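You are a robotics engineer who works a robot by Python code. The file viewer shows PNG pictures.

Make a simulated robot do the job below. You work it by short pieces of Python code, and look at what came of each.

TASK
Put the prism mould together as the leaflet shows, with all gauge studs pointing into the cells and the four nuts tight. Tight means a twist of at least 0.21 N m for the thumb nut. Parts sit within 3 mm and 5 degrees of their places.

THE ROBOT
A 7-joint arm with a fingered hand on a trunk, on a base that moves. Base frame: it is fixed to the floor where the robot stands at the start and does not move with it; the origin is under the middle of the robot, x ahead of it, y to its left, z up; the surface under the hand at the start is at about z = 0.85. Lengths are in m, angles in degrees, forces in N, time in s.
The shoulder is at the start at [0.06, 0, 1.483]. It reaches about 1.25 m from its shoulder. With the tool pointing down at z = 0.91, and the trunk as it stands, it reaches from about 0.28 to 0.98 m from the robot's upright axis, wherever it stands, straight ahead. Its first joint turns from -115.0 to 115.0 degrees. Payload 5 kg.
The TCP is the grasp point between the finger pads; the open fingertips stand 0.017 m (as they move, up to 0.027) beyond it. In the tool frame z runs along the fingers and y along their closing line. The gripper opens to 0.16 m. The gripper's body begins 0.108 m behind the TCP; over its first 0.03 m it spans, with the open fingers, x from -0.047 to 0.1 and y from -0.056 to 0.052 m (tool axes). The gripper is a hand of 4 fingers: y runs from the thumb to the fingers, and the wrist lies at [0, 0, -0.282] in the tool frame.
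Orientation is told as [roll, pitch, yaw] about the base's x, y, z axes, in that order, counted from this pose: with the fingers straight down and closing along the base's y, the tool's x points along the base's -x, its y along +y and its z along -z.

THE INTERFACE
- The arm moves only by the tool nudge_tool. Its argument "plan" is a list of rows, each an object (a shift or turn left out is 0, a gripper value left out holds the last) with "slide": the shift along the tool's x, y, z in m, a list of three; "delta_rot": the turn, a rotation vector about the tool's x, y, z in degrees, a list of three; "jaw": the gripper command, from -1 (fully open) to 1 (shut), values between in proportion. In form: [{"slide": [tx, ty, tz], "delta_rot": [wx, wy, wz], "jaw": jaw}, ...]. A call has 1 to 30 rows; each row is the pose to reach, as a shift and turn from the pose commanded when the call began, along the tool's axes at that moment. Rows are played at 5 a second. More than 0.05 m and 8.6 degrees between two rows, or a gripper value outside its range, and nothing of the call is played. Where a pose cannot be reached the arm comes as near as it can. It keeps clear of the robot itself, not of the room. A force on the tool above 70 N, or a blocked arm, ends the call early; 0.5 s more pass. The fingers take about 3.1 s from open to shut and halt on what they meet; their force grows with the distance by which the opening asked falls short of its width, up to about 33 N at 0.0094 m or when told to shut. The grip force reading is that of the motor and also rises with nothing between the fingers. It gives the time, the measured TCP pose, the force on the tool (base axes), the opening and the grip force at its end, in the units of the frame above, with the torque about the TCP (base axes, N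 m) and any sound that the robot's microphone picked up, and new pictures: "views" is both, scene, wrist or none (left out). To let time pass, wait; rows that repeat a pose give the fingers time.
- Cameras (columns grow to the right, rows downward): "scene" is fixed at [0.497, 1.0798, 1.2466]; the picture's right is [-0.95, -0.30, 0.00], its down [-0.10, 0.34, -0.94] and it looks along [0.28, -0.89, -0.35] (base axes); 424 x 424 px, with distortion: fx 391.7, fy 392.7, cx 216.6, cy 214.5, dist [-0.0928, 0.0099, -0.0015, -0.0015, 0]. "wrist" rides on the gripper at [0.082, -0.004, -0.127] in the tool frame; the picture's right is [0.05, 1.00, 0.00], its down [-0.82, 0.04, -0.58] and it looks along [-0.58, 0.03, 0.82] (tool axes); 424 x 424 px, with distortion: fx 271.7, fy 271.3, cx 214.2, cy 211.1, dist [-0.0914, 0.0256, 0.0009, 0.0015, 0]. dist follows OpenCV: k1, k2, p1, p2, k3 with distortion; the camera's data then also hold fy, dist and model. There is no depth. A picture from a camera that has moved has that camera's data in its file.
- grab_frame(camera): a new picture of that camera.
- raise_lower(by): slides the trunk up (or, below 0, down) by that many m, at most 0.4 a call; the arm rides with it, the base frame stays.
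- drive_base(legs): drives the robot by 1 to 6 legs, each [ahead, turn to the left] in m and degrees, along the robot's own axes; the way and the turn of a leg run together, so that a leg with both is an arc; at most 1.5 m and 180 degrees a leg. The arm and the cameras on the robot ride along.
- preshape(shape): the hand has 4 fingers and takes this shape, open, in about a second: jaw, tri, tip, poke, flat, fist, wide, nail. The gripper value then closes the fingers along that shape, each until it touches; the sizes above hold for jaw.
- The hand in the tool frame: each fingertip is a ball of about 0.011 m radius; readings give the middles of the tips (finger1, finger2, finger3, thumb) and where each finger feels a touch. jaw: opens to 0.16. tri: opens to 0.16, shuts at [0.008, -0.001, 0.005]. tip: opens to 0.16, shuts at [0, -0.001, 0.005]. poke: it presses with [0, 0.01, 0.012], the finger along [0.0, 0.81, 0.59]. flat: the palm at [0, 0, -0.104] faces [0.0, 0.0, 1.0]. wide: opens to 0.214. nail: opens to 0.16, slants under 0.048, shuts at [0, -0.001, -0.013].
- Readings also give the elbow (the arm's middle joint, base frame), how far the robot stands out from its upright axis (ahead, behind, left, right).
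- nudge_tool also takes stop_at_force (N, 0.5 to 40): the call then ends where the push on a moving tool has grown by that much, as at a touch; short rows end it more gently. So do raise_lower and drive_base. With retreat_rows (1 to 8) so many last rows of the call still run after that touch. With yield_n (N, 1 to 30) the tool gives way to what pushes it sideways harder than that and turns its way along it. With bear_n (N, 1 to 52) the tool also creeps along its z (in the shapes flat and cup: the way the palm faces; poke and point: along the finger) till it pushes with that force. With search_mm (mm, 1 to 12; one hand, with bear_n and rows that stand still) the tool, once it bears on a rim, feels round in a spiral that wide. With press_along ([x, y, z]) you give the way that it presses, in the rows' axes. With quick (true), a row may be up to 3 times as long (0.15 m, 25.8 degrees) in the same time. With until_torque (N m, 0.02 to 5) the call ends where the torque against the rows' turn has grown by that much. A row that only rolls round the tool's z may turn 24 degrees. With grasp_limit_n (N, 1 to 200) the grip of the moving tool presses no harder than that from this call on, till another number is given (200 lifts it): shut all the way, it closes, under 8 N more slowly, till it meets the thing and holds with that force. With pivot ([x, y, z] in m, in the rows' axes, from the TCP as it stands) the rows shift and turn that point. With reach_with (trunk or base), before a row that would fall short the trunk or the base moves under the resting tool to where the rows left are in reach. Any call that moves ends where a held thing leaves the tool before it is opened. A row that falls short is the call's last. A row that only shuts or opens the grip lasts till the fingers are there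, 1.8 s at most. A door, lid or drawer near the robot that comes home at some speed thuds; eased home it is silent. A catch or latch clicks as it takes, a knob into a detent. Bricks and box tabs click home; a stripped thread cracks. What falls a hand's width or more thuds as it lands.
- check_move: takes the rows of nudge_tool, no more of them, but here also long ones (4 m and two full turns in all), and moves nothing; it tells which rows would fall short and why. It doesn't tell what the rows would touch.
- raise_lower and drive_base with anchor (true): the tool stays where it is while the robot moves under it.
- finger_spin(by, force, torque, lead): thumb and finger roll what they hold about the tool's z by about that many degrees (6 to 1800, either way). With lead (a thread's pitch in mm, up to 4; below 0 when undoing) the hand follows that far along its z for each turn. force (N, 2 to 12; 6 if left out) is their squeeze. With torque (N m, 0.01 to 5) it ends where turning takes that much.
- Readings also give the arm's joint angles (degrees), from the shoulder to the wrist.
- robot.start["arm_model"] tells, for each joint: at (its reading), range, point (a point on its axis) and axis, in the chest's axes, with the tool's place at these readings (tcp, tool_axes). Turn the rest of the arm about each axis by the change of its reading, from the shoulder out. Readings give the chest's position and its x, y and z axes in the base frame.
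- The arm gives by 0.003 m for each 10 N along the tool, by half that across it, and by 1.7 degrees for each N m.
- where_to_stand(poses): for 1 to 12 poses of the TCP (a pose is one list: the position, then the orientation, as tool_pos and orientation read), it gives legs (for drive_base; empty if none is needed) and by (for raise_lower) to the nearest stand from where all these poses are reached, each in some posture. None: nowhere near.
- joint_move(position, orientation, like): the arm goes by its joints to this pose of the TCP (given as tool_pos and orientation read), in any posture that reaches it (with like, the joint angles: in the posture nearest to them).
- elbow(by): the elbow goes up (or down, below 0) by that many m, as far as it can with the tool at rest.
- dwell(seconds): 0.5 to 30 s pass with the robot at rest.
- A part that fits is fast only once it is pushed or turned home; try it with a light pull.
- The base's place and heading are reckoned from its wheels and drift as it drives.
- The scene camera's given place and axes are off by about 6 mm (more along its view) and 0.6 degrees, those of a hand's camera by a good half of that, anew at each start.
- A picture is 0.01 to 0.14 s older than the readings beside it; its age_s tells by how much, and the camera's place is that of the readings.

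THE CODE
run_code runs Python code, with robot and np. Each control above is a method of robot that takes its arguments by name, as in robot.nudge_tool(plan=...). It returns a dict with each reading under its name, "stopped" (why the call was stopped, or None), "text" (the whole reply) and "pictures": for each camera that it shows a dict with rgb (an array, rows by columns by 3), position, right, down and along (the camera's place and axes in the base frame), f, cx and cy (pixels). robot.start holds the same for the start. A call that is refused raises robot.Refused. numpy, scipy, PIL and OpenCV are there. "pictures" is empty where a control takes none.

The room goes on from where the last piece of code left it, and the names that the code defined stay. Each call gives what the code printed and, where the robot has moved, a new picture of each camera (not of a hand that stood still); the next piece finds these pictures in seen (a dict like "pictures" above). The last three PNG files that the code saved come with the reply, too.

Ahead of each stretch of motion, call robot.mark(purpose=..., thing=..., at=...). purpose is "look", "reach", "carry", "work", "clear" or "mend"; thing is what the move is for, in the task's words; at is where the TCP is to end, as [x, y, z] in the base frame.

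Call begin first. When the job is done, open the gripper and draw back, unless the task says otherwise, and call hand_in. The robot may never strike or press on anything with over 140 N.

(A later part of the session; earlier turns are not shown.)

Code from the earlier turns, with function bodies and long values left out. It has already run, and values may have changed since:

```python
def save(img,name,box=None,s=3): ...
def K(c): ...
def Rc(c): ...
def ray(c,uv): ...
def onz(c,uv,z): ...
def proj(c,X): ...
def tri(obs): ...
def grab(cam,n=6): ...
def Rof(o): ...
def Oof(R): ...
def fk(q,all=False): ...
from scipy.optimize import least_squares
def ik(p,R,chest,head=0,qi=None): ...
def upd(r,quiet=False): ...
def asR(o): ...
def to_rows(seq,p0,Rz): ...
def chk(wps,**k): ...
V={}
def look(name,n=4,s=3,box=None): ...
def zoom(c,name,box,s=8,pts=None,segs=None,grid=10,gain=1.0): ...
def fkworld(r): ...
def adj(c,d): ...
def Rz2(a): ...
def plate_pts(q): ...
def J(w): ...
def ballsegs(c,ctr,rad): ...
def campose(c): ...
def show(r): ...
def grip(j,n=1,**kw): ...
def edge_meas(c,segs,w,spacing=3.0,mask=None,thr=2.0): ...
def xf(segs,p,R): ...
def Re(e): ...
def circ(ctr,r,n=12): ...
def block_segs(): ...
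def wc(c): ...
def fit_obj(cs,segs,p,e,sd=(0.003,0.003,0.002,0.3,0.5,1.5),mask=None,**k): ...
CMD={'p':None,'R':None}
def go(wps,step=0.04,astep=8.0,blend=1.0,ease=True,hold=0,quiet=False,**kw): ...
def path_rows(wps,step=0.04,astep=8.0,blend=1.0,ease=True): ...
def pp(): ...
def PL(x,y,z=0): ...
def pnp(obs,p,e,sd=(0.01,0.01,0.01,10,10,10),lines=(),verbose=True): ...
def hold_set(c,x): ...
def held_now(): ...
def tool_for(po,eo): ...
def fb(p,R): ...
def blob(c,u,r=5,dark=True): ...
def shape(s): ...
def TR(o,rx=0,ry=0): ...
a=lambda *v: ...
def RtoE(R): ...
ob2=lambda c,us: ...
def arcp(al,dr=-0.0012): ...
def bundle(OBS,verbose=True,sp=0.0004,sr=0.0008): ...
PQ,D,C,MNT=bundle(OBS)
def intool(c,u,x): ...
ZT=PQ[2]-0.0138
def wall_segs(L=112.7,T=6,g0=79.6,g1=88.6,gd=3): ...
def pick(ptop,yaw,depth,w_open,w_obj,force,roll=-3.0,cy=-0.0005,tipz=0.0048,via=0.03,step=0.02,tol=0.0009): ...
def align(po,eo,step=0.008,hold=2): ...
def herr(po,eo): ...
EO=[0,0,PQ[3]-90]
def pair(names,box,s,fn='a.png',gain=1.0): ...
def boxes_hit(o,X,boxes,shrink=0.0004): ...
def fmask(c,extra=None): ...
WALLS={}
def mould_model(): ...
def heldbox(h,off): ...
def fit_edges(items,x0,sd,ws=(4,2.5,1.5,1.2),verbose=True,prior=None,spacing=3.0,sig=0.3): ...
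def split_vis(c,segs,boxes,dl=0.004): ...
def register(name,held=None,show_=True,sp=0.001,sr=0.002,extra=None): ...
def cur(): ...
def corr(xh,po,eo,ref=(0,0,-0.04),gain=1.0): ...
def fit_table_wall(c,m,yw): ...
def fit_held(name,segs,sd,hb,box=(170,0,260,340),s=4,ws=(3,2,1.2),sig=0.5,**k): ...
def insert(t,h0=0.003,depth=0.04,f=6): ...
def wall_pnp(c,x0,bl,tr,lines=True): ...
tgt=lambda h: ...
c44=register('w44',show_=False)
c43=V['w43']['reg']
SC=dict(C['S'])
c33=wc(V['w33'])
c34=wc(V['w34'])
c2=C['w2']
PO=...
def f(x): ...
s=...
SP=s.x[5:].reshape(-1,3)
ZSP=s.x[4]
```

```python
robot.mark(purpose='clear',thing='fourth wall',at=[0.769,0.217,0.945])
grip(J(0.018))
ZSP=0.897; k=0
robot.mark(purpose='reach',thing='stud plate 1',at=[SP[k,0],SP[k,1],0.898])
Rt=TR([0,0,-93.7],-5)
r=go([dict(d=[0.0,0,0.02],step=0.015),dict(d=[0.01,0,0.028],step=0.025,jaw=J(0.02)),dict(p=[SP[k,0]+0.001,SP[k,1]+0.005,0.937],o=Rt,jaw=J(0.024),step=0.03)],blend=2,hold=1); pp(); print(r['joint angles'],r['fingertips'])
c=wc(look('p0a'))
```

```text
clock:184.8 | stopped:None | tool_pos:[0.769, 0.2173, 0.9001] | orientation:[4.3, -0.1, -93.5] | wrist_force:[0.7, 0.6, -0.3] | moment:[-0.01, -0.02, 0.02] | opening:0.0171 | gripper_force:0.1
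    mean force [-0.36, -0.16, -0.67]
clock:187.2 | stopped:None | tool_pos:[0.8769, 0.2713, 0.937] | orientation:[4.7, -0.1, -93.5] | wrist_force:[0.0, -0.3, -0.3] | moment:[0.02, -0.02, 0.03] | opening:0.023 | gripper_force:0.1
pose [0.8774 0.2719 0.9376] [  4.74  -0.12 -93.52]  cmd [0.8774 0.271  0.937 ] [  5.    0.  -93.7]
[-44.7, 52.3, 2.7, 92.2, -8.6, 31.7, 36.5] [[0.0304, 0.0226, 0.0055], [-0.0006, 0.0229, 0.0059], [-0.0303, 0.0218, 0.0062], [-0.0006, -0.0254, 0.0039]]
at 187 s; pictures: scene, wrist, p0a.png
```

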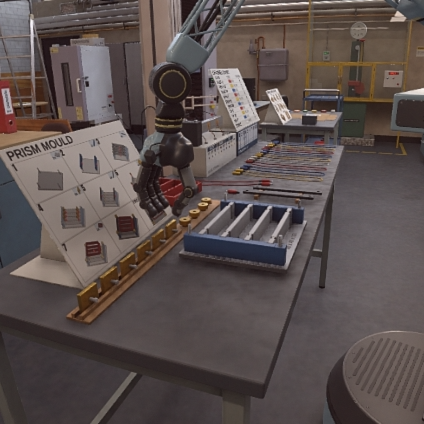

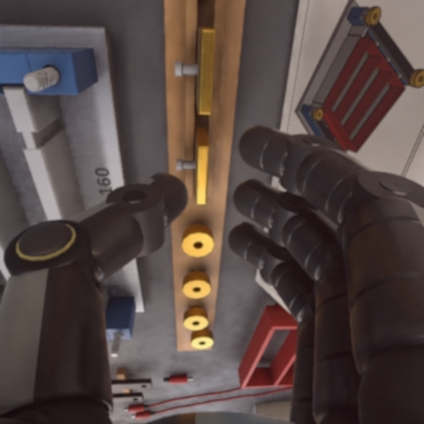

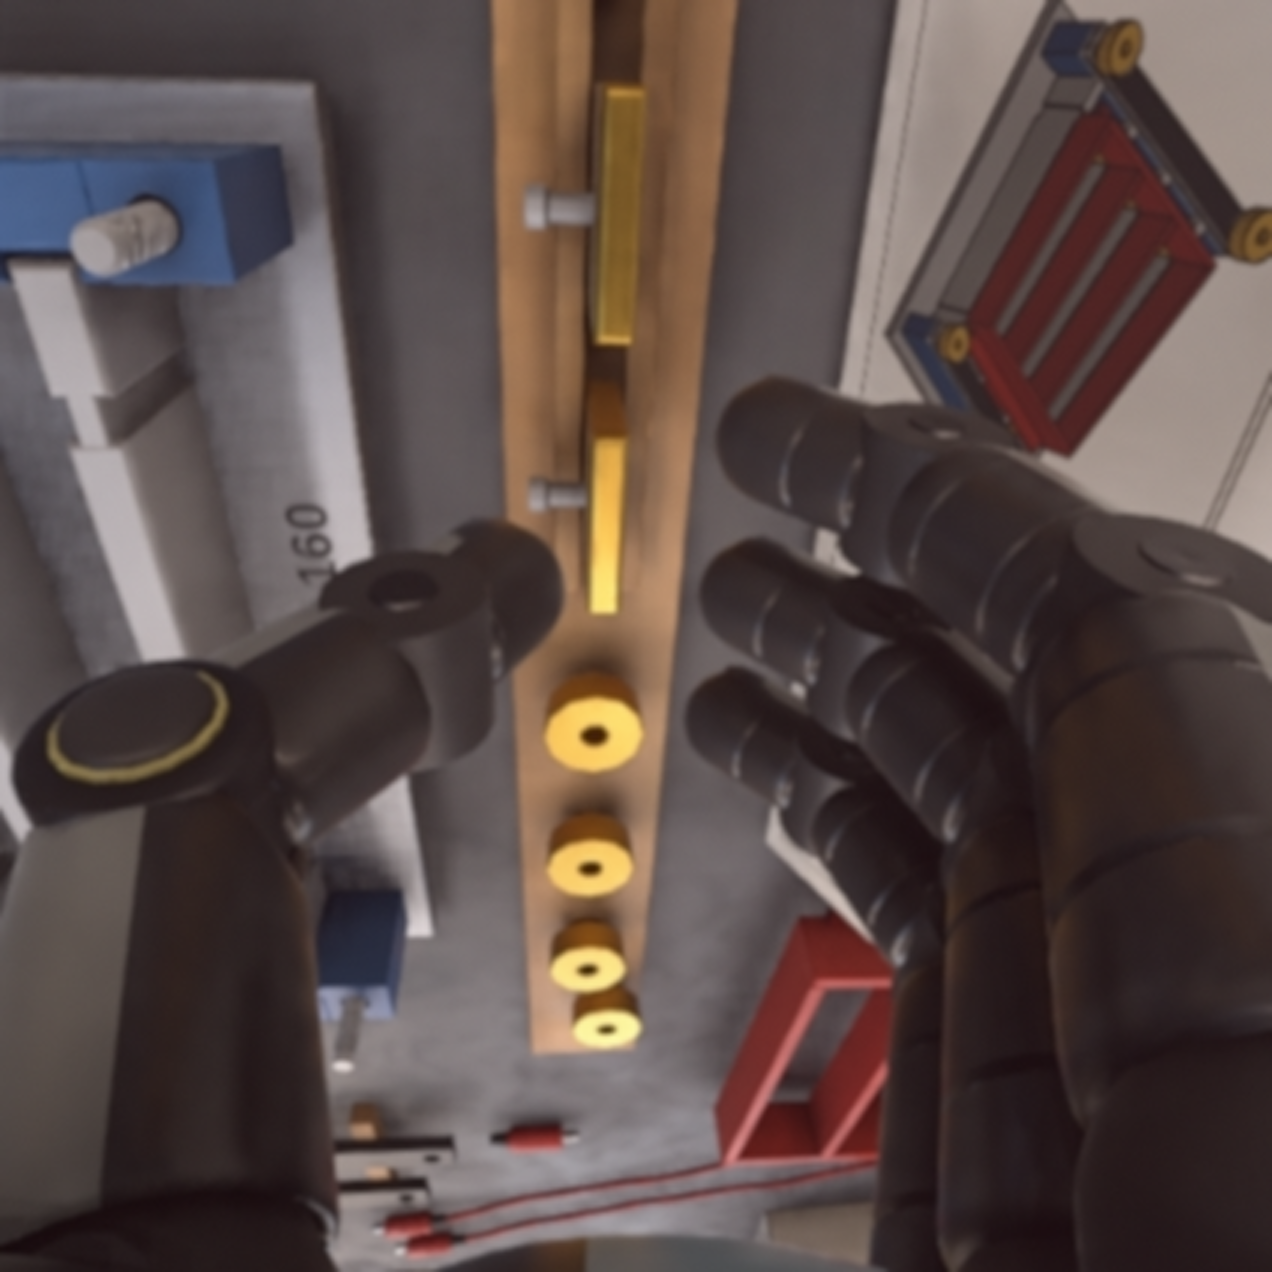

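```python
c=register('p0a',show_=False)
def top_segs(W=45,T=8):
    return np.array([(a(-T/2,-W/2+1.5,-.4),a(-T/2,W/2-1.5,-.4)),(a(T/2,-W/2+1.5,-.4),a(T/2,W/2-1.5,-.4)),(a(-T/2+1.3,-W/2,-.4),a(T/2-1.3,-W/2,-.4)),(a(-T/2+1.3,W/2,-.4),a(T/2-1.3,W/2,-.4))])
zoom(c,'a.png',(170,20,230,215),6,segs=[s_ for k in (0,1) for s_ in xf(top_segs(),np.r_[SP[k,:2],ZSP],Rz2(SP[k,2]))])
zoom(c,'b.png',(170,115,220,210),13)
zoom(c,'c.png',(285,0,424,160),8)
```

```text
register p0a shift mm (mould axes) [ 0.26 -0.79 -1.21] rot deg [-0.1  -0.03  0.04] n 293 mad 0.32
at 187 s; pictures: a.png, b.png, c.png
```

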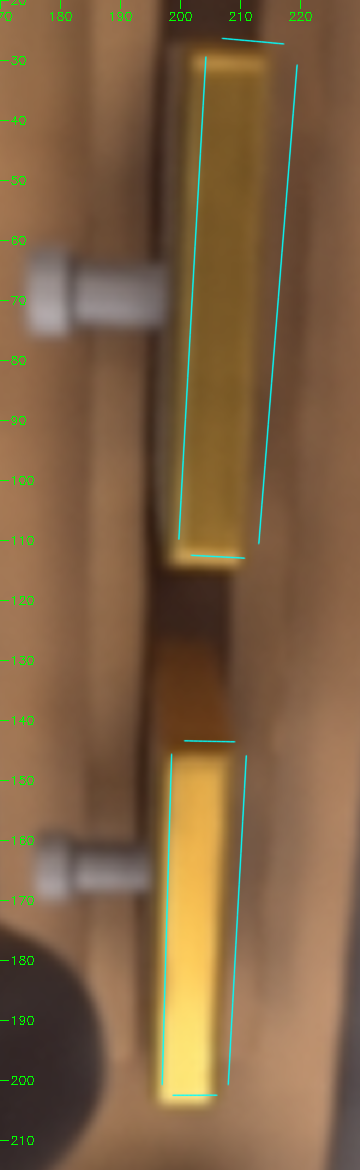

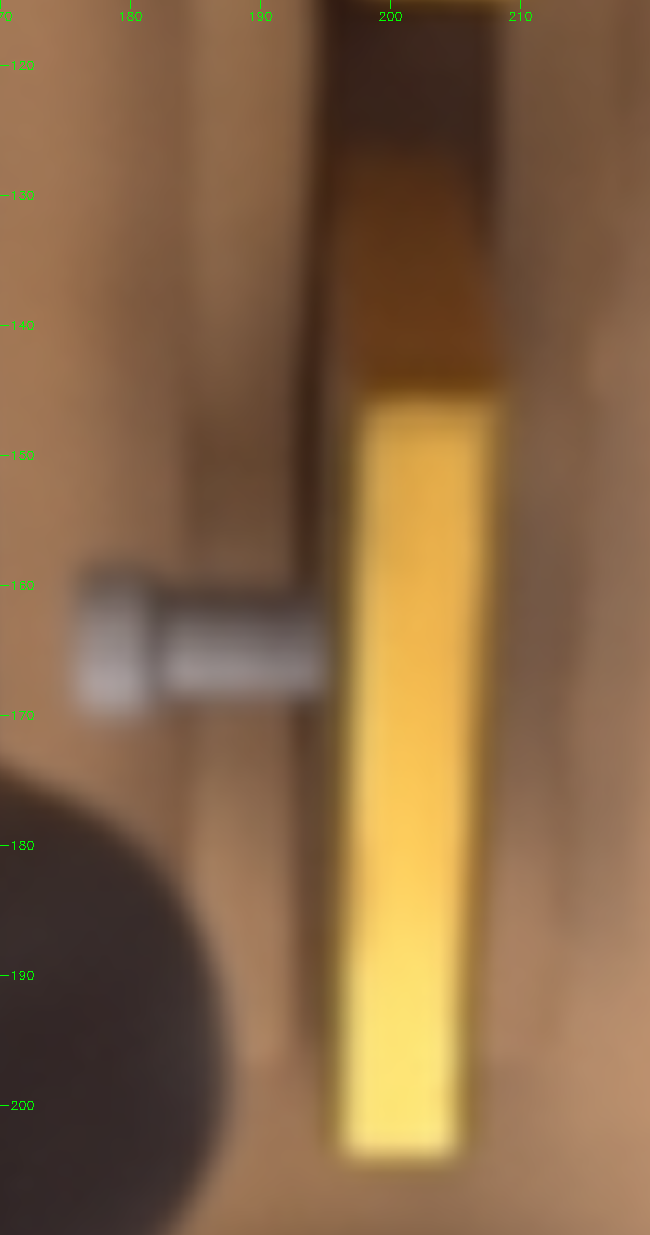

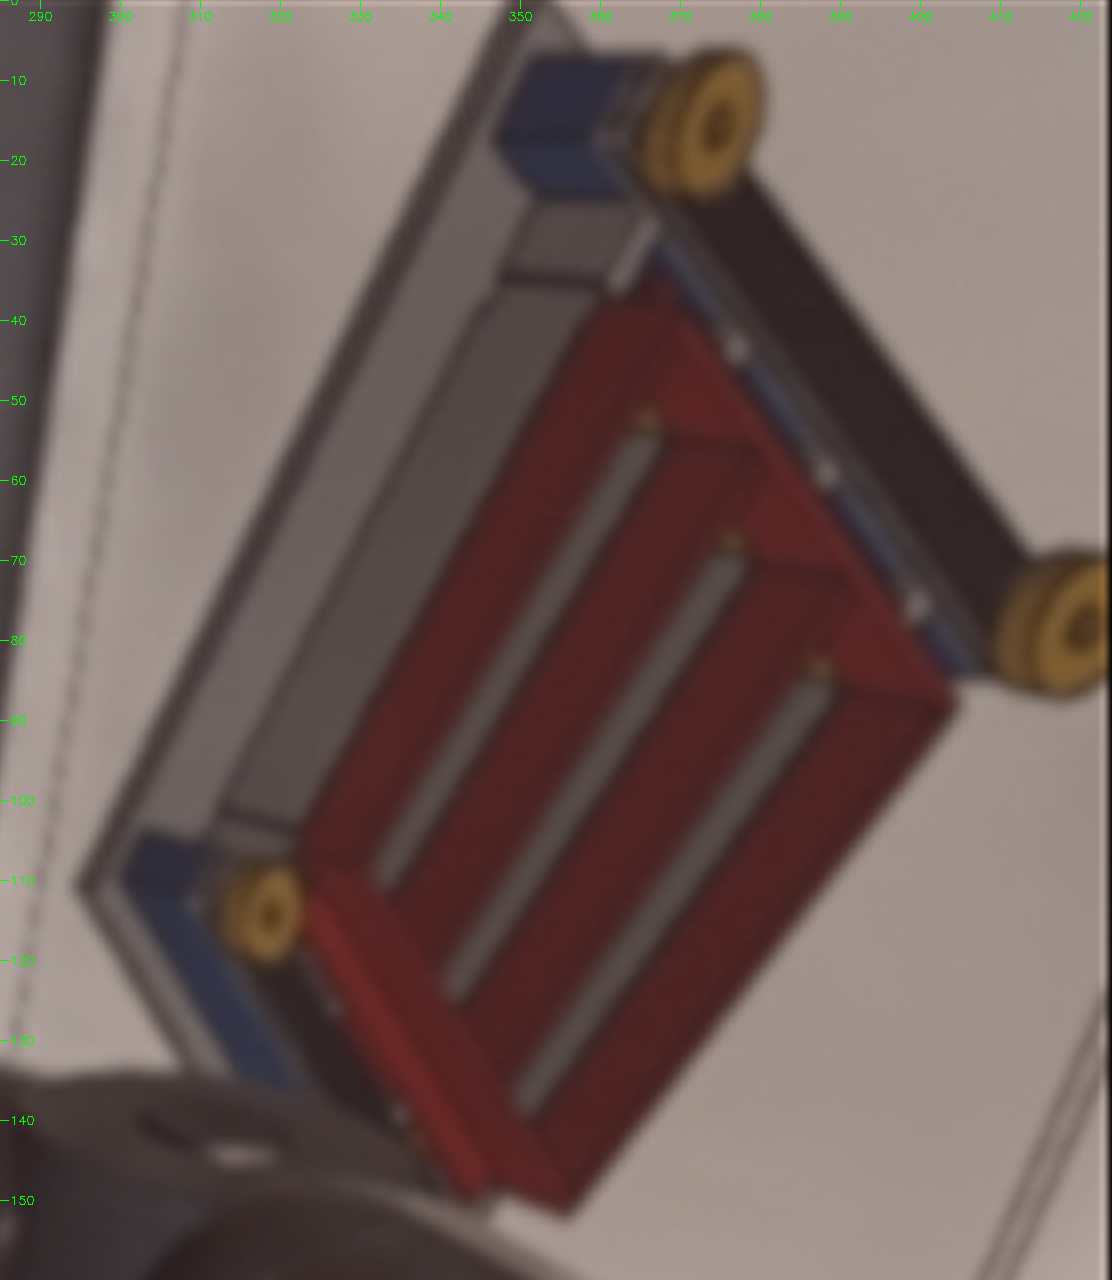

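```python
PO[0]+=[(c,n,u) for n,u in {'F+':(197.2,145),'B+':(208.8,145.3),'F-':(195.6,204),'B-':(205.8,204.2),'H':(175.8,164),'S':(195,164.5)}.items()]*2
PO[1]+=[(c,n,u) for n,u in {'F+':(200.8,28.3),'B+':(215.3,29.3),'F-':(197.3,114.5),'B-':(210.7,115),'H':(174.2,68.2),'S':(198,69.5)}.items()]*2
s=least_squares(f,s.x,x_scale='jac',loss='soft_l1')
print(s.x[:5],np.sqrt((s.fun**2).mean())*0.6); SP=s.x[5:].reshape(-1,3); ZSP=s.x[4]; print(SP)
def regpose(name):
    c0=wc(V[name]); c1=V[name].get('reg',c0); pc,Rm=campose(V[name]); Rd=Rc(c1).T@Rc(c0)
    return c1['position']+Rd@(pc-c0['position']),Rd@Rm
def fbv(name,p,R):
    pm,Rm=regpose(name); return dict(p=p+CMD['p']-pm,o=R@Rm.T@CMD['R'])
print(regpose('p0a')[0],CMD['p'])
```

```text
[44.6706  7.7753 18.8414 14.1332  0.8979] 0.7893276892104464
[[ 0.8752  0.266  -3.8998]
 [ 0.8794  0.3297 -4.0684]
 [ 0.8856  0.3941 -3.8731]
 [ 0.8847  0.4558 -4.559 ]
 [ 0.8918  0.5193 -4.2003]
 [ 0.897   0.5835 -3.5571]]
[0.8782 0.2715 0.937 ] [0.8774 0.271  0.937 ]
at 187 s; pictures: none, as the robot has not moved
```

```python
def pick_plate(name,k,d=0.0036,force=10):
    Rt=TR([0,0,SP[k,2]-90],-5); pt=np.r_[SP[k,:2],ZSP-d]-Rt@np.array([0,-0.0005,0.0048])
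    t=fbv(name,pt,Rt)
    r=go([dict(p=t['p']+[0,0,0.014],o=t['o'],jaw=J(0.018),step=0.014),dict(p=t['p'],step=0.006)],hold=1,quiet=True)
    p,R=cur(); e=Rt.T@(pt-p); print('grasp error (tool, mm)',(e*1000).round(1),Oof(R).round(2),r['wrist_force'])
    return pt,Rt
pt,Rt=pick_plate('p0a',0)
c=wc(look('p0b')); zoom(c,'a.png',(150,110,280,260),8,gain=1.2)
```

```text
grasp error (tool, mm) [-0.3  1.2  0.4] [  5.31   0.1  -94.01] [-0.2, -0.4, 0.7]
at 189 s; pictures: scene, wrist, p0b.png, a.png
```

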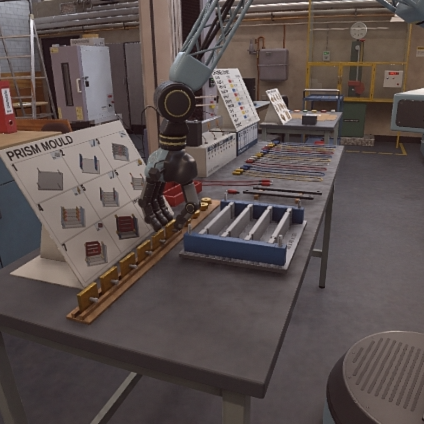

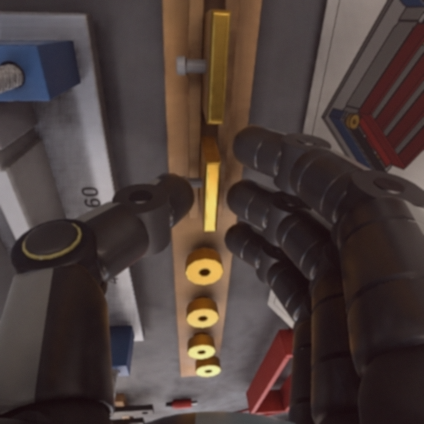

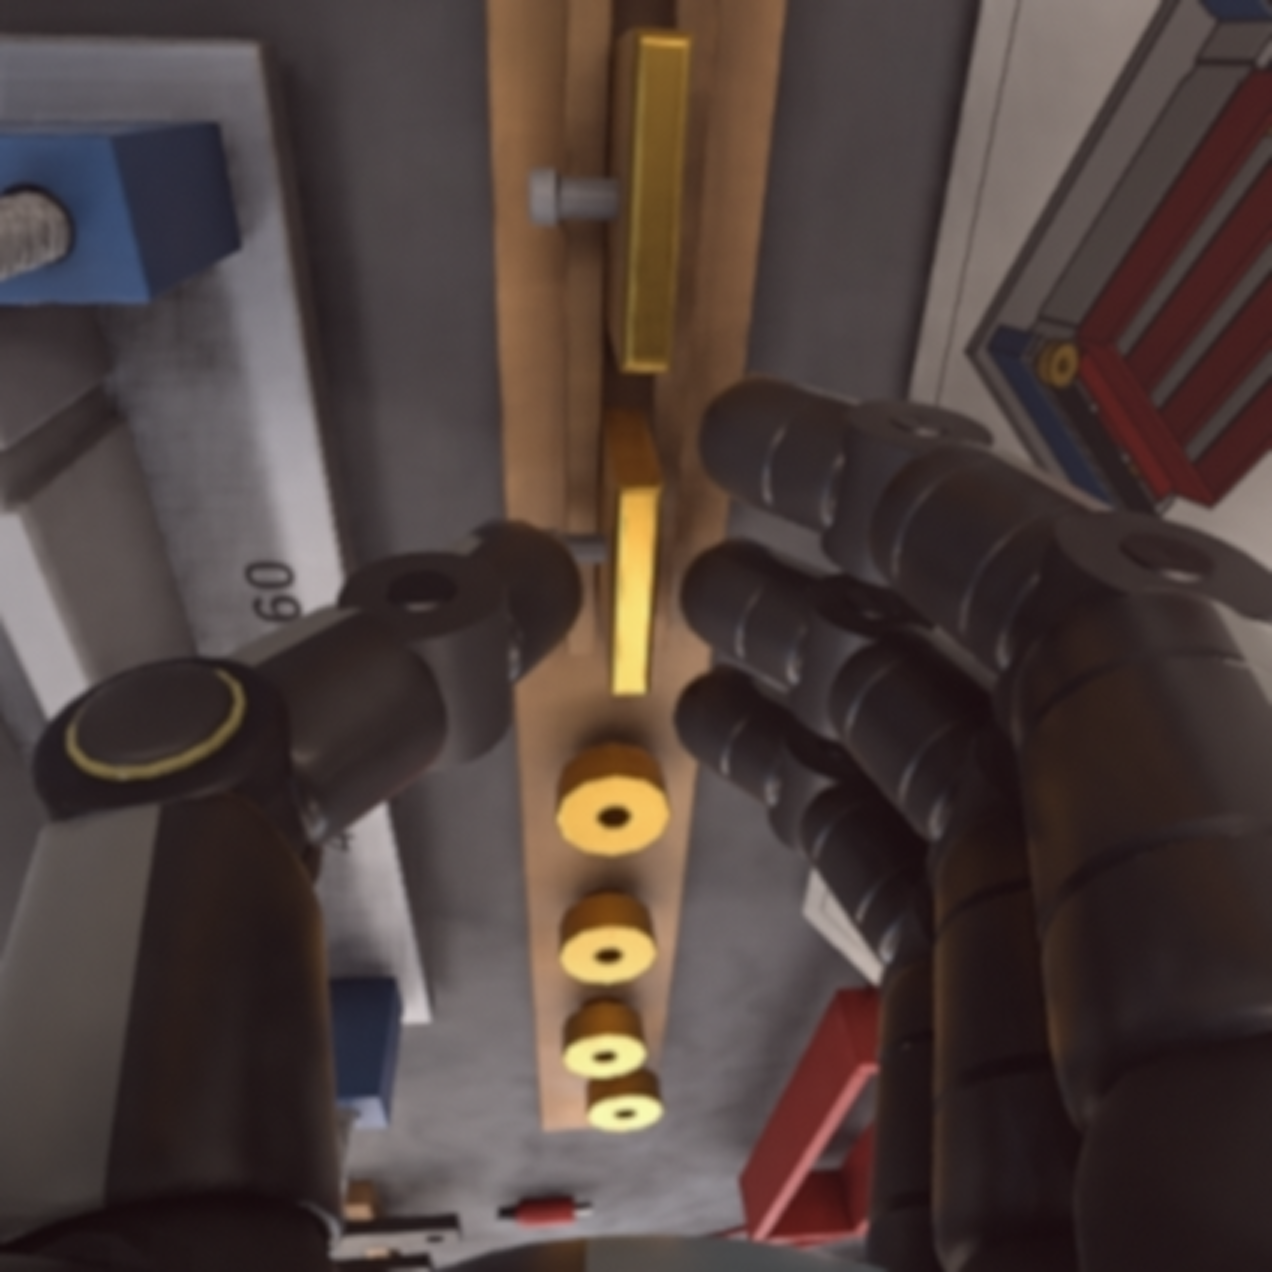

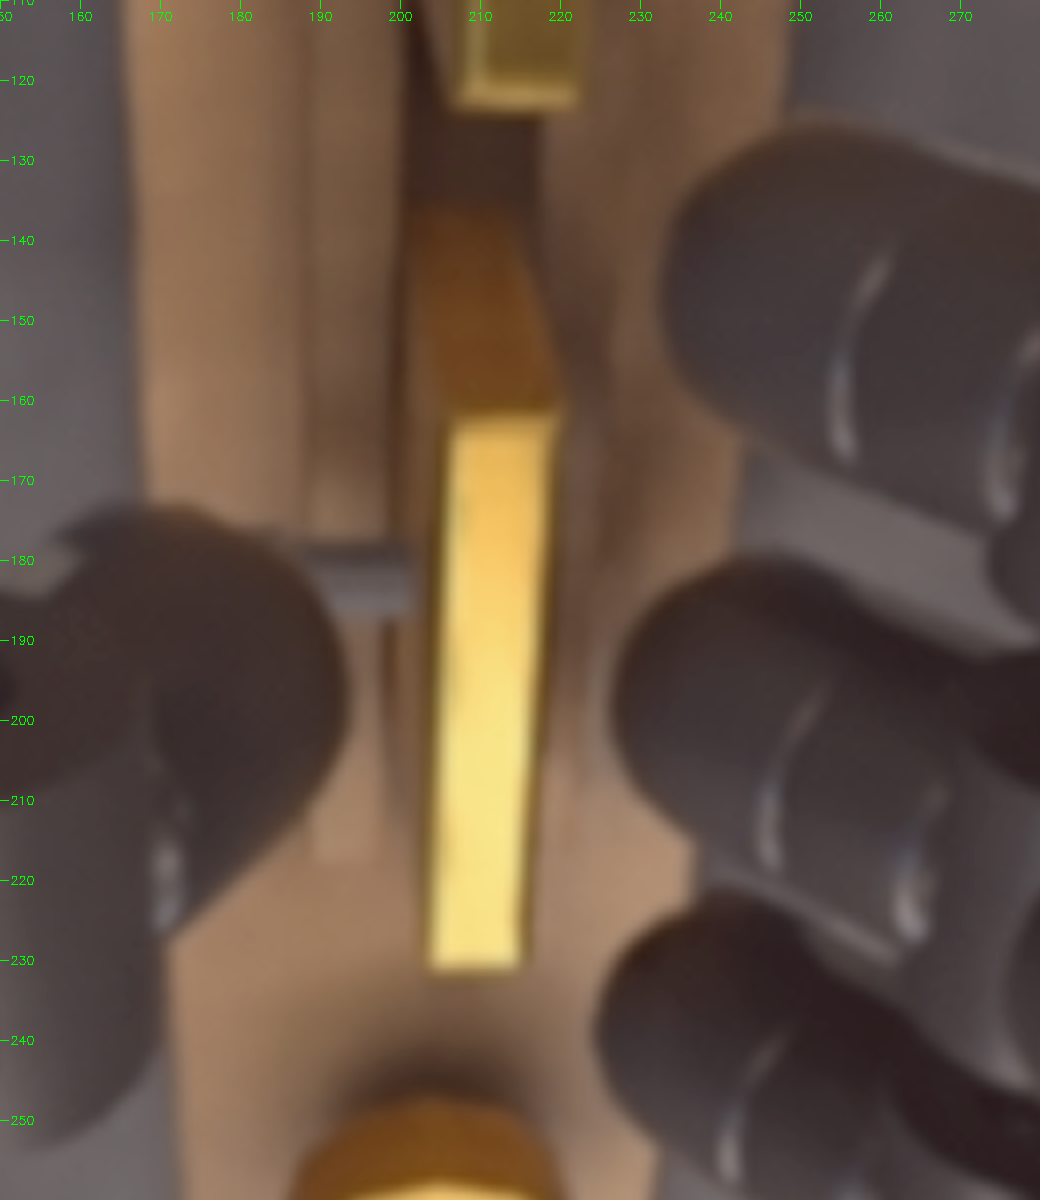

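```python
r=grip(1.0,2,grasp_limit_n=10)
print(r['text'])
look('p0c',box=(130,100,300,330),s=4)
```

```text
clock:190.4 | stopped:None | tool_pos:[0.8742, 0.2654, 0.8987] | orientation:[5.1, 0.0, -94.0] | wrist_force:[-4.6, -0.4, 0.0] | moment:[-0.02, 0.17, 0.02] | opening:0.0029 | gripper_force:10.3
    mean force [-0.68, -0.06, -0.1]
    touch [[0.0225, 0.0048, 0.0052], [-0.0003, 0.0044, 0.0058], [-0.0234, 0.0053, 0.0058], [-0.0006, -0.0166, 0.0185]]
clock: 190.4
tool_pos: [0.8742, 0.2654, 0.8987]
orientation: [5.1, 0.0, -94.0]
wrist_force: [-4.6, -0.4, 0.0]
mean force: [-0.68, -0.06, -0.1]
moment: [-0.02, 0.17, 0.02]
opening: 0.0029
gripper_force: 10.3
shape: jaw
fingertips: [[0.0295, 0.0085, 0.0064], [-0.0002, 0.0141, 0.0059], [-0.0298, 0.0098, 0.0053], [-0.0002, -0.0151, 0.0052]]
touch: [[0.0225, 0.0048, 0.0052], [-0.0003, 0.0044, 0.0058], [-0.0234, 0.0053, 0.0058], [-0.0006, -0.0166, 0.0185]]
joint angles: [-44.9, 55.1, 2.0, 92.6, -8.7, 28.1, 37.0]
elbow: [0.5972, 0.1345, 1.5456]
joints allow a turn about the tool's z of: [190.0, -250.0]
trunk travel left (down, up): [-0.652, 0.338]
robot x, y, heading: [0.1489, -0.0264, -20.5]
stands out: [0.648, 0.31, 0.626, 0.35]
chest position: [0.1465, -0.0249, 1.2963]
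chest axes: [[0.9373, -0.3485, 0.0001], [0.3485, 0.9373, -0.0002], [0.0, 0.0003, 1.0]]
at 190 s; pictures: scene, wrist, p0c.png
```

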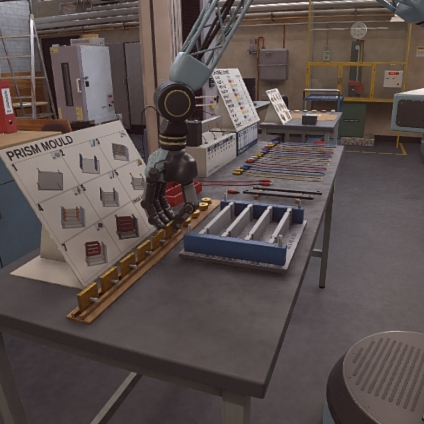

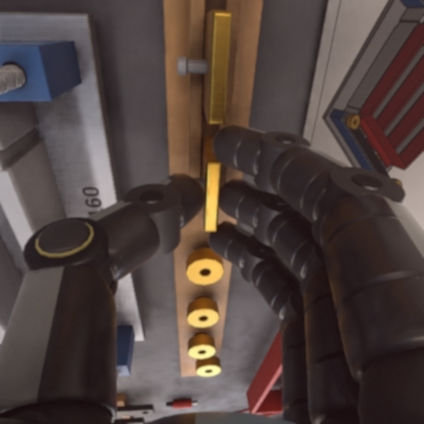

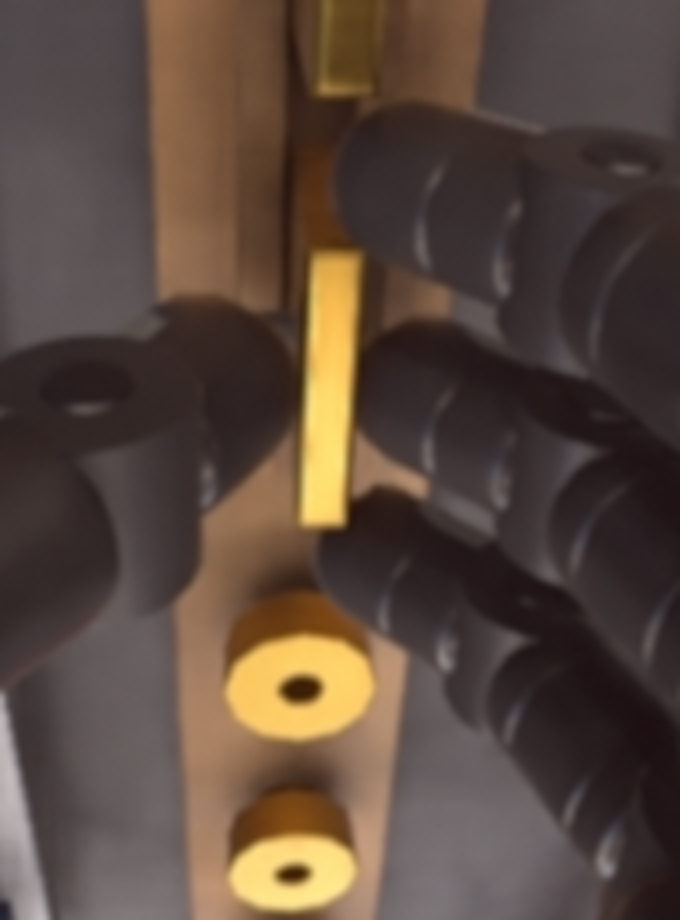

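```python
robot.mark(purpose='carry',thing='stud plate 1',at=PL(0.052,0.0839,0.056).tolist())
r=go([dict(d=[0,0,0.012],step=0.006),dict(d=[0,0,0.045],step=0.015)],hold=1)
print(r['touch'],r['fingertips'])
look('p0d',box=(130,100,300,330),s=4)
sc=dict(C['S']); sc['rgb']=grab('scene',4)['rgb']
zoom(sc,'sc.png',(120,150,240,270),7,gain=1.3)
```

```text
clock:192.2 | stopped:None | tool_pos:[0.875, 0.2645, 0.9549] | orientation:[5.3, 0.1, -93.9] | wrist_force:[0.1, -0.2, -0.9] | moment:[0.04, 0.0, -0.02] | opening:0.0036 | gripper_force:9.8
    touch [[0.0218, 0.0054, 0.0065], [-0.0005, 0.0052, 0.0055], [-0.023, 0.0048, 0.0066], [0.0003, -0.0029, 0.0065]]
[[0.0218, 0.0054, 0.0065], [-0.0005, 0.0052, 0.0055], [-0.023, 0.0048, 0.0066], [0.0003, -0.0029, 0.0065]] [[0.0297, 0.0081, 0.0043], [-0.0002, 0.0141, 0.0059], [-0.0298, 0.0098, 0.0053], [-0.0004, -0.0137, 0.0038]]
at 192 s; pictures: scene, wrist, p0d.png, sc.png
```

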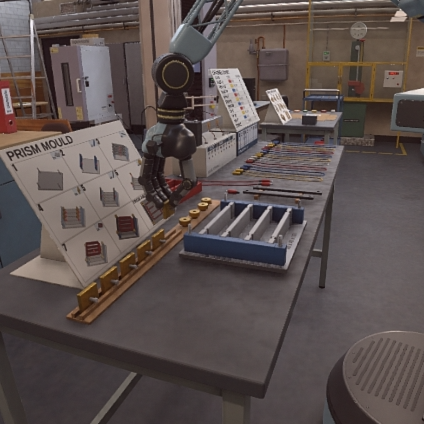

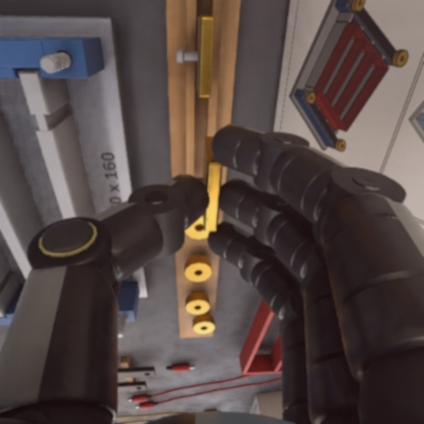

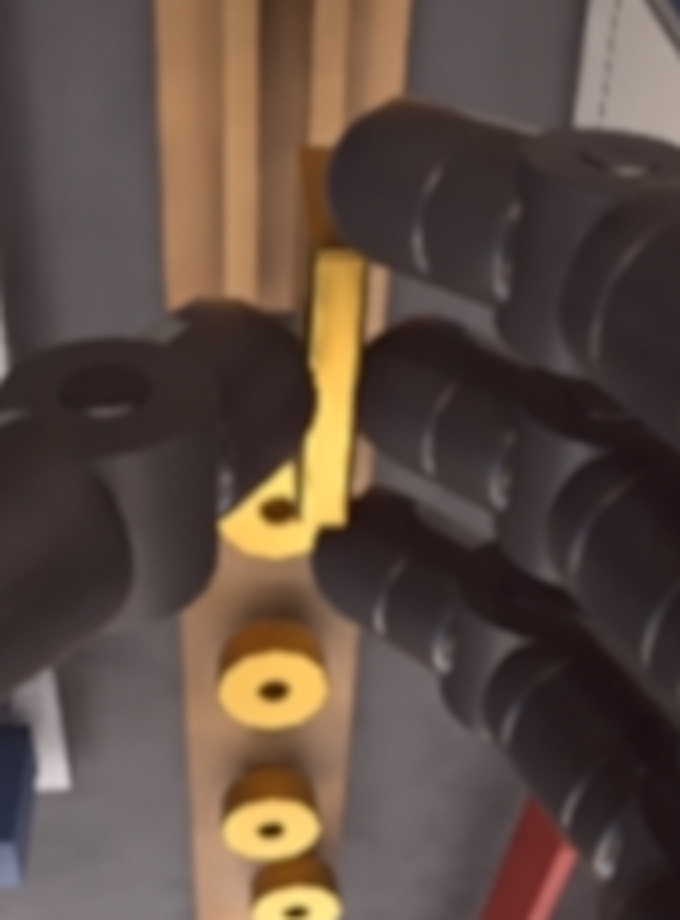

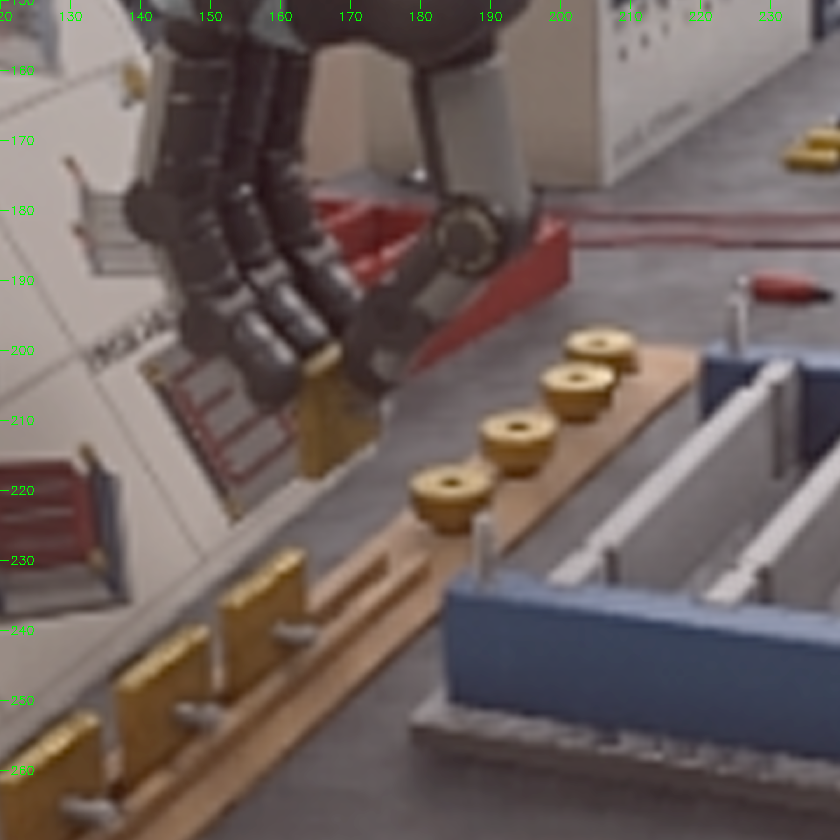

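```python
print(PO, SP[0])
def sp_segs(W=44.7,T=7.8,H=40):
    S=list(top_segs(W,T))
    S+= [(a(-T/2,W/2,-3),a(-T/2,W/2,-H+2)),(a(-T/2+1,W/2,-H),a(T/2-1,W/2,-H))]
    return np.array(S)
c=wc(V['p0d'])
x0=np.r_[SP[0,0],SP[0,1]-0.001,ZSP+0.056,0,0,SP[0,2]]
S=sp_segs()
zoom(c,'a.png',(185,120,245,245),10,segs=xf(S,x0[:3],Re(x0[3:])),gain=1.2)
c2=wc(V['p0b']); x1=np.r_[SP[0,0],SP[0,1],ZSP,0,0,SP[0,2]]
zoom(c2,'b.png',(185,120,245,245),10,segs=xf(S,x1[:3],Re(x1[3:])),gain=1.2)
def boxsegs(h,off=(0,0,0)):
    import itertools
    P=np.array(list(itertools.product([-1,1],repeat=3)))*h+off
    return np.array([(P[i],P[j]) for i in range(8) for j in range(i+1,8) if np.sum(np.abs(P[i]-P[j])>1e-9)==1])
BS=boxsegs(a(3.9,22.35,20),a(0,0,-20))
zoom(sc,'sc.png',(150,185,190,230),20,segs=xf(BS,x0[:3],Re(x0[3:])),gain=1.3)
```

```text
[85, 78, 79],
        ...,
        [76, 65, 65],
        [76, 65, 65],
        [76, 65, 65]],

       ...,

       [[47, 39, 39],
        [45, 38, 38],
        [45, 38, 38],
        ...,
        [37, 25, 28],
        [36, 25, 27],
        [36, 25, 27]],

       [[44, 35, 36],
        [43, 34, 35],
        [42, 33, 35],
        ...,
        [36, 25, 27],
        [35, 25, 27],
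        [36, 25, 27]],

       [[40, 32, 33],
        [40, 31, 32],
        [40, 31, 32],
        ...,
        [36, 25, 27],
        [36, 25, 27],
        [35, 24, 26]]], shape=(424, 424, 3), dtype=uint8), 'clock': None, 'tcp': array([0.6914, 0.5506, 0.9762]), 'R': array([[-0.9999,  0.0115, -0.0063],
       [ 0.0112,  0.9987,  0.0491],
       [ 0.0069,  0.049 , -0.9988]]), 'r': {'stopped': None, 'text': "clock: 130.5\ntool_pos: [0.6915, 0.5506, 0.9771]\norientation: [2.8, 0.4, -0.6]\nwrist_force: [-0.2, 0.2, -1.3]\nmoment: [0.0, -0.02, -0.03]\nopening: 0.0381\ngripper_force: 0.0\nshape: jaw\nfingertips: [[0.0301, 0.0302, 0.0061], [-0.0003, 0.03, 0.0073], [-0.0296, 0.0303, 0.0056], [0.0007, -0.0318, 0.0048]]\njoint angles: [-50.1, 56.5, 31.7, 85.9, -34.6, 45.5, -15.9]\nelbow: [0.5695, 0.1906, 1.5423]\njoints allow a turn about the tool's z of: [250.0, -170.0]\ntrunk travel left (down, up): [-0.649, 0.341]\nrobot x, y, heading: [0.1489, -0.0264, -20.5]\nstands out: [0.407, 0.31, 0.814, 0.35]\nchest position: [0.1467, -0.0243, 1.2945]\nchest axes: [[0.9373, -0.3486, -0.0001], [0.3486, 0.9373, -0.0003], [0.0002, 0.0002, 1.0]]", 'clock': 130.5, 'tool_pos': [0.6915, 0.5506, 0.9771], 'orientation': [2.8, 0.4, -0.6], 'wrist_force': [-0.2, 0.2, -1.3], 'moment': [0.0, -0.02, -0.03], 'opening': 0.0381, 'gripper_force': 0.0, 'shape': 'jaw', 'fingertips': [[0.0301, 0.0302, 0.0061], [-0.0003, 0.03, 0.0073], [-0.0296, 0.0303, 0.0056], [0.0007, -0.0318, 0.0048]], 'joint angles': [-50.1, 56.5, 31.7, 85.9, -34.6, 45.5, -15.9], 'elbow': [0.5695, 0.1906, 1.5423], "joints allow a turn about the tool's z of": [250.0, -170.0], 'trunk travel left (down, up)': [-0.649, 0.341], 'robot x, y, heading': [0.1489, -0.0264, -20.5], 'stands out': [0.407, 0.31, 0.814, 0.35], 'chest position': [0.1467, -0.0243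, 1.2945], 'chest axes': [[0.9373, -0.3486, -0.0001], [0.3486, 0.9373, -0.0003], [0.0002, 0.0002, 1.0]], 'pictures': {}}}, 'H', (229, 285.3)), ({'position': array([0.5102, 1.0741, 1.2504]), 'right': array([-0.958 , -0.2863, -0.0161]), 'down': array([-0.0875,  0.3455, -0.9343]), 'along': array([ 0.2731, -0.8937, -0.3561]), 'f': 391.7, 'cx': 216.6, 'cy': 214.5, 'fy': 392.7, 'dist': array([-0.0928,  0.0099, -0.0015, -0.0015,  0.    ]), 'model': 'radial', 'age_s': 0.093, 'rgb': array([[[ 78,  71,  74],
        [ 71,  64,  66],
        [ 62,  55,  57],
        ...,
        [ 60,  63,  67],
        [ 62,  65,  68],
        [ 64,  67,  70]],

       [[ 49,  45,  49],
        [ 50,  46,  49],
        [ 54,  49,  52],
        ...,
        [ 60,  64,  68],
        [ 62,  65,  69],
        [ 64,  67,  70]],

       [[181, 179, 185],
        [182, 180, 185],
        [183, 181, 186],
        ...,
        [ 61,  65,  69],
        [ 62,  66,  70],
        [ 63,  67,  71]],

       ...,

       [[ 57,  50,  53],
        [ 57,  50,  53],
        [ 57,  50,  52],
        ...,
        [ 88,  76,  73],
        [ 81,  69,  66],
        [ 62,  50,  47]],

       [[ 59,  52,  55],
        [ 58,  52,  54],
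        [ 58,  51,  53],
        ...,
        [ 87,  74,  71],
        [ 81,  68,  65],
        [ 77,  65,  62]],

       [[ 59,  53,  55],
        [ 59,  52,  54],
        [ 58,  52,  54],
        ...,
        [ 87,  74,  71],
        [ 81,  68,  65],
        [ 77,  65,  61]]], shape=(424, 424, 3), dtype=uint8), 'clock': None}, 'F+', (79.3, 295.8)), ({'position': array([0.5102, 1.0741, 1.2504]), 'right': array([-0.958 , -0.2863, -0.0161]), 'down': array([-0.0875,  0.3455, -0.9343]), 'along': array([ 0.2731, -0.8937, -0.3561]), 'f': 391.7, 'cx': 216.6, 'cy': 214.5, 'fy': 392.7, 'dist': array([-0.0928,  0.0099, -0.0015, -0.0015,  0.    ]), 'model': 'radial', 'age_s': 0.093, 'rgb': array([[[ 78,  71,  74],
        [ 71,  64,  66],
        [ 62,  55,  57],
        ...,
        [ 60,  63,  67],
        [ 62,  65,  68],
        [ 64,  67,  70]],

       [[ 49,  45,  49],
        [ 50,  46,  49],
        [ 54,  49,  52],
        ...,
        [ 60,  64,  68],
        [ 62,  65,  69],
        [ 64,  67,  70]],

       [[181, 179, 185],
        [182, 180, 185],
        [183, 181, 186],
        ...,
        [ 61,  65,  69],
        [ 62,  66,  70],
        [ 63,  67,  71]],

       ...,

       [[ 57,  50,  53],
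        [ 57,  50,  53],
        [ 57,  50,  52],
        ...,
        [ 88,  76,  73],
        [ 81,  69,  66],
        [ 62,  50,  47]],

       [[ 59,  52,  55],
        [ 58,  52,  54],
        [ 58,  51,  53],
        ...,
        [ 87,  74,  71],
        [ 81,  68,  65],
        [ 77,  65,  62]],

       [[ 59,  53,  55],
        [ 59,  52,  54],
        [ 58,  52,  54],
        ...,
        [ 87,  74,  71],
        [ 81,  68,  65],
        [ 77,  65,  61]]], shape=(424, 424, 3), dtype=uint8), 'clock': None}, 'F-', (95.7, 282.7)), ({'position': array([0.5102, 1.0741, 1.2504]), 'right': array([-0.958 , -0.2863, -0.0161]), 'down': array([-0.0875,  0.3455, -0.9343]), 'along': array([ 0.2731, -0.8937, -0.3561]), 'f': 391.7, 'cx': 216.6, 'cy': 214.5, 'fy': 392.7, 'dist': array([-0.0928,  0.0099, -0.0015, -0.0015,  0.    ]), 'model': 'radial', 'age_s': 0.093, 'rgb': array([[[ 78,  71,  74],
        [ 71,  64,  66],
        [ 62,  55,  57],
        ...,
        [ 60,  63,  67],
        [ 62,  65,  68],
        [ 64,  67,  70]],

       [[ 49,  45,  49],
        [ 50,  46,  49],
        [ 54,  49,  52],
        ...,
        [ 60,  64,  68],
        [ 62,  65,  69],
        [ 64,  67,  70]],

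       [[181, 179, 185],
        [182, 180, 185],
        [183, 181, 186],
        ...,
        [ 61,  65,  69],
        [ 62,  66,  70],
        [ 63,  67,  71]],

       ...,

       [[ 57,  50,  53],
        [ 57,  50,  53],
        [ 57,  50,  52],
        ...,
        [ 88,  76,  73],
        [ 81,  69,  66],
        [ 62,  50,  47]],

       [[ 59,  52,  55],
        [ 58,  52,  54],
        [ 58,  51,  53],
        ...,
        [ 87,  74,  71],
        [ 81,  68,  65],
        [ 77,  65,  62]],

       [[ 59,  53,  55],
        [ 59,  52,  54],
        [ 58,  52,  54],
        ...,
        [ 87,  74,  71],
        [ 81,  68,  65],
        [ 77,  65,  61]]], shape=(424, 424, 3), dtype=uint8), 'clock': None}, 'B+', (76.6, 294.6)), ({'position': array([0.5102, 1.0741, 1.2504]), 'right': array([-0.958 , -0.2863, -0.0161]), 'down': array([-0.0875,  0.3455, -0.9343]), 'along': array([ 0.2731, -0.8937, -0.3561]), 'f': 391.7, 'cx': 216.6, 'cy': 214.5, 'fy': 392.7, 'dist': array([-0.0928,  0.0099, -0.0015, -0.0015,  0.    ]), 'model': 'radial', 'age_s': 0.093, 'rgb': array([[[ 78,  71,  74],
        [ 71,  64,  66],
        [ 62,  55,  57],
        ...,
        [ 60,  63,  67],
        [ 62,  65,  68],
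        [ 64,  67,  70]],

       [[ 49,  45,  49],
        [ 50,  46,  49],
        [ 54,  49,  52],
        ...,
        [ 60,  64,  68],
        [ 62,  65,  69],
        [ 64,  67,  70]],

       [[181, 179, 185],
        [182, 180, 185],
        [183, 181, 186],
        ...,
        [ 61,  65,  69],
        [ 62,  66,  70],
        [ 63,  67,  71]],

       ...,

       [[ 57,  50,  53],
        [ 57,  50,  53],
        [ 57,  50,  52],
        ...,
        [ 88,  76,  73],
        [ 81,  69,  66],
        [ 62,  50,  47]],

       [[ 59,  52,  55],
        [ 58,  52,  54],
        [ 58,  51,  53],
        ...,
        [ 87,  74,  71],
        [ 81,  68,  65],
        [ 77,  65,  62]],

       [[ 59,  53,  55],
        [ 59,  52,  54],
        [ 58,  52,  54],
        ...,
        [ 87,  74,  71],
        [ 81,  68,  65],
        [ 77,  65,  61]]], shape=(424, 424, 3), dtype=uint8), 'clock': None}, 'H', (96.3, 300))]} [ 0.8752  0.266  -3.8998]
at 192 s; pictures: a.png, b.png, sc.png
```

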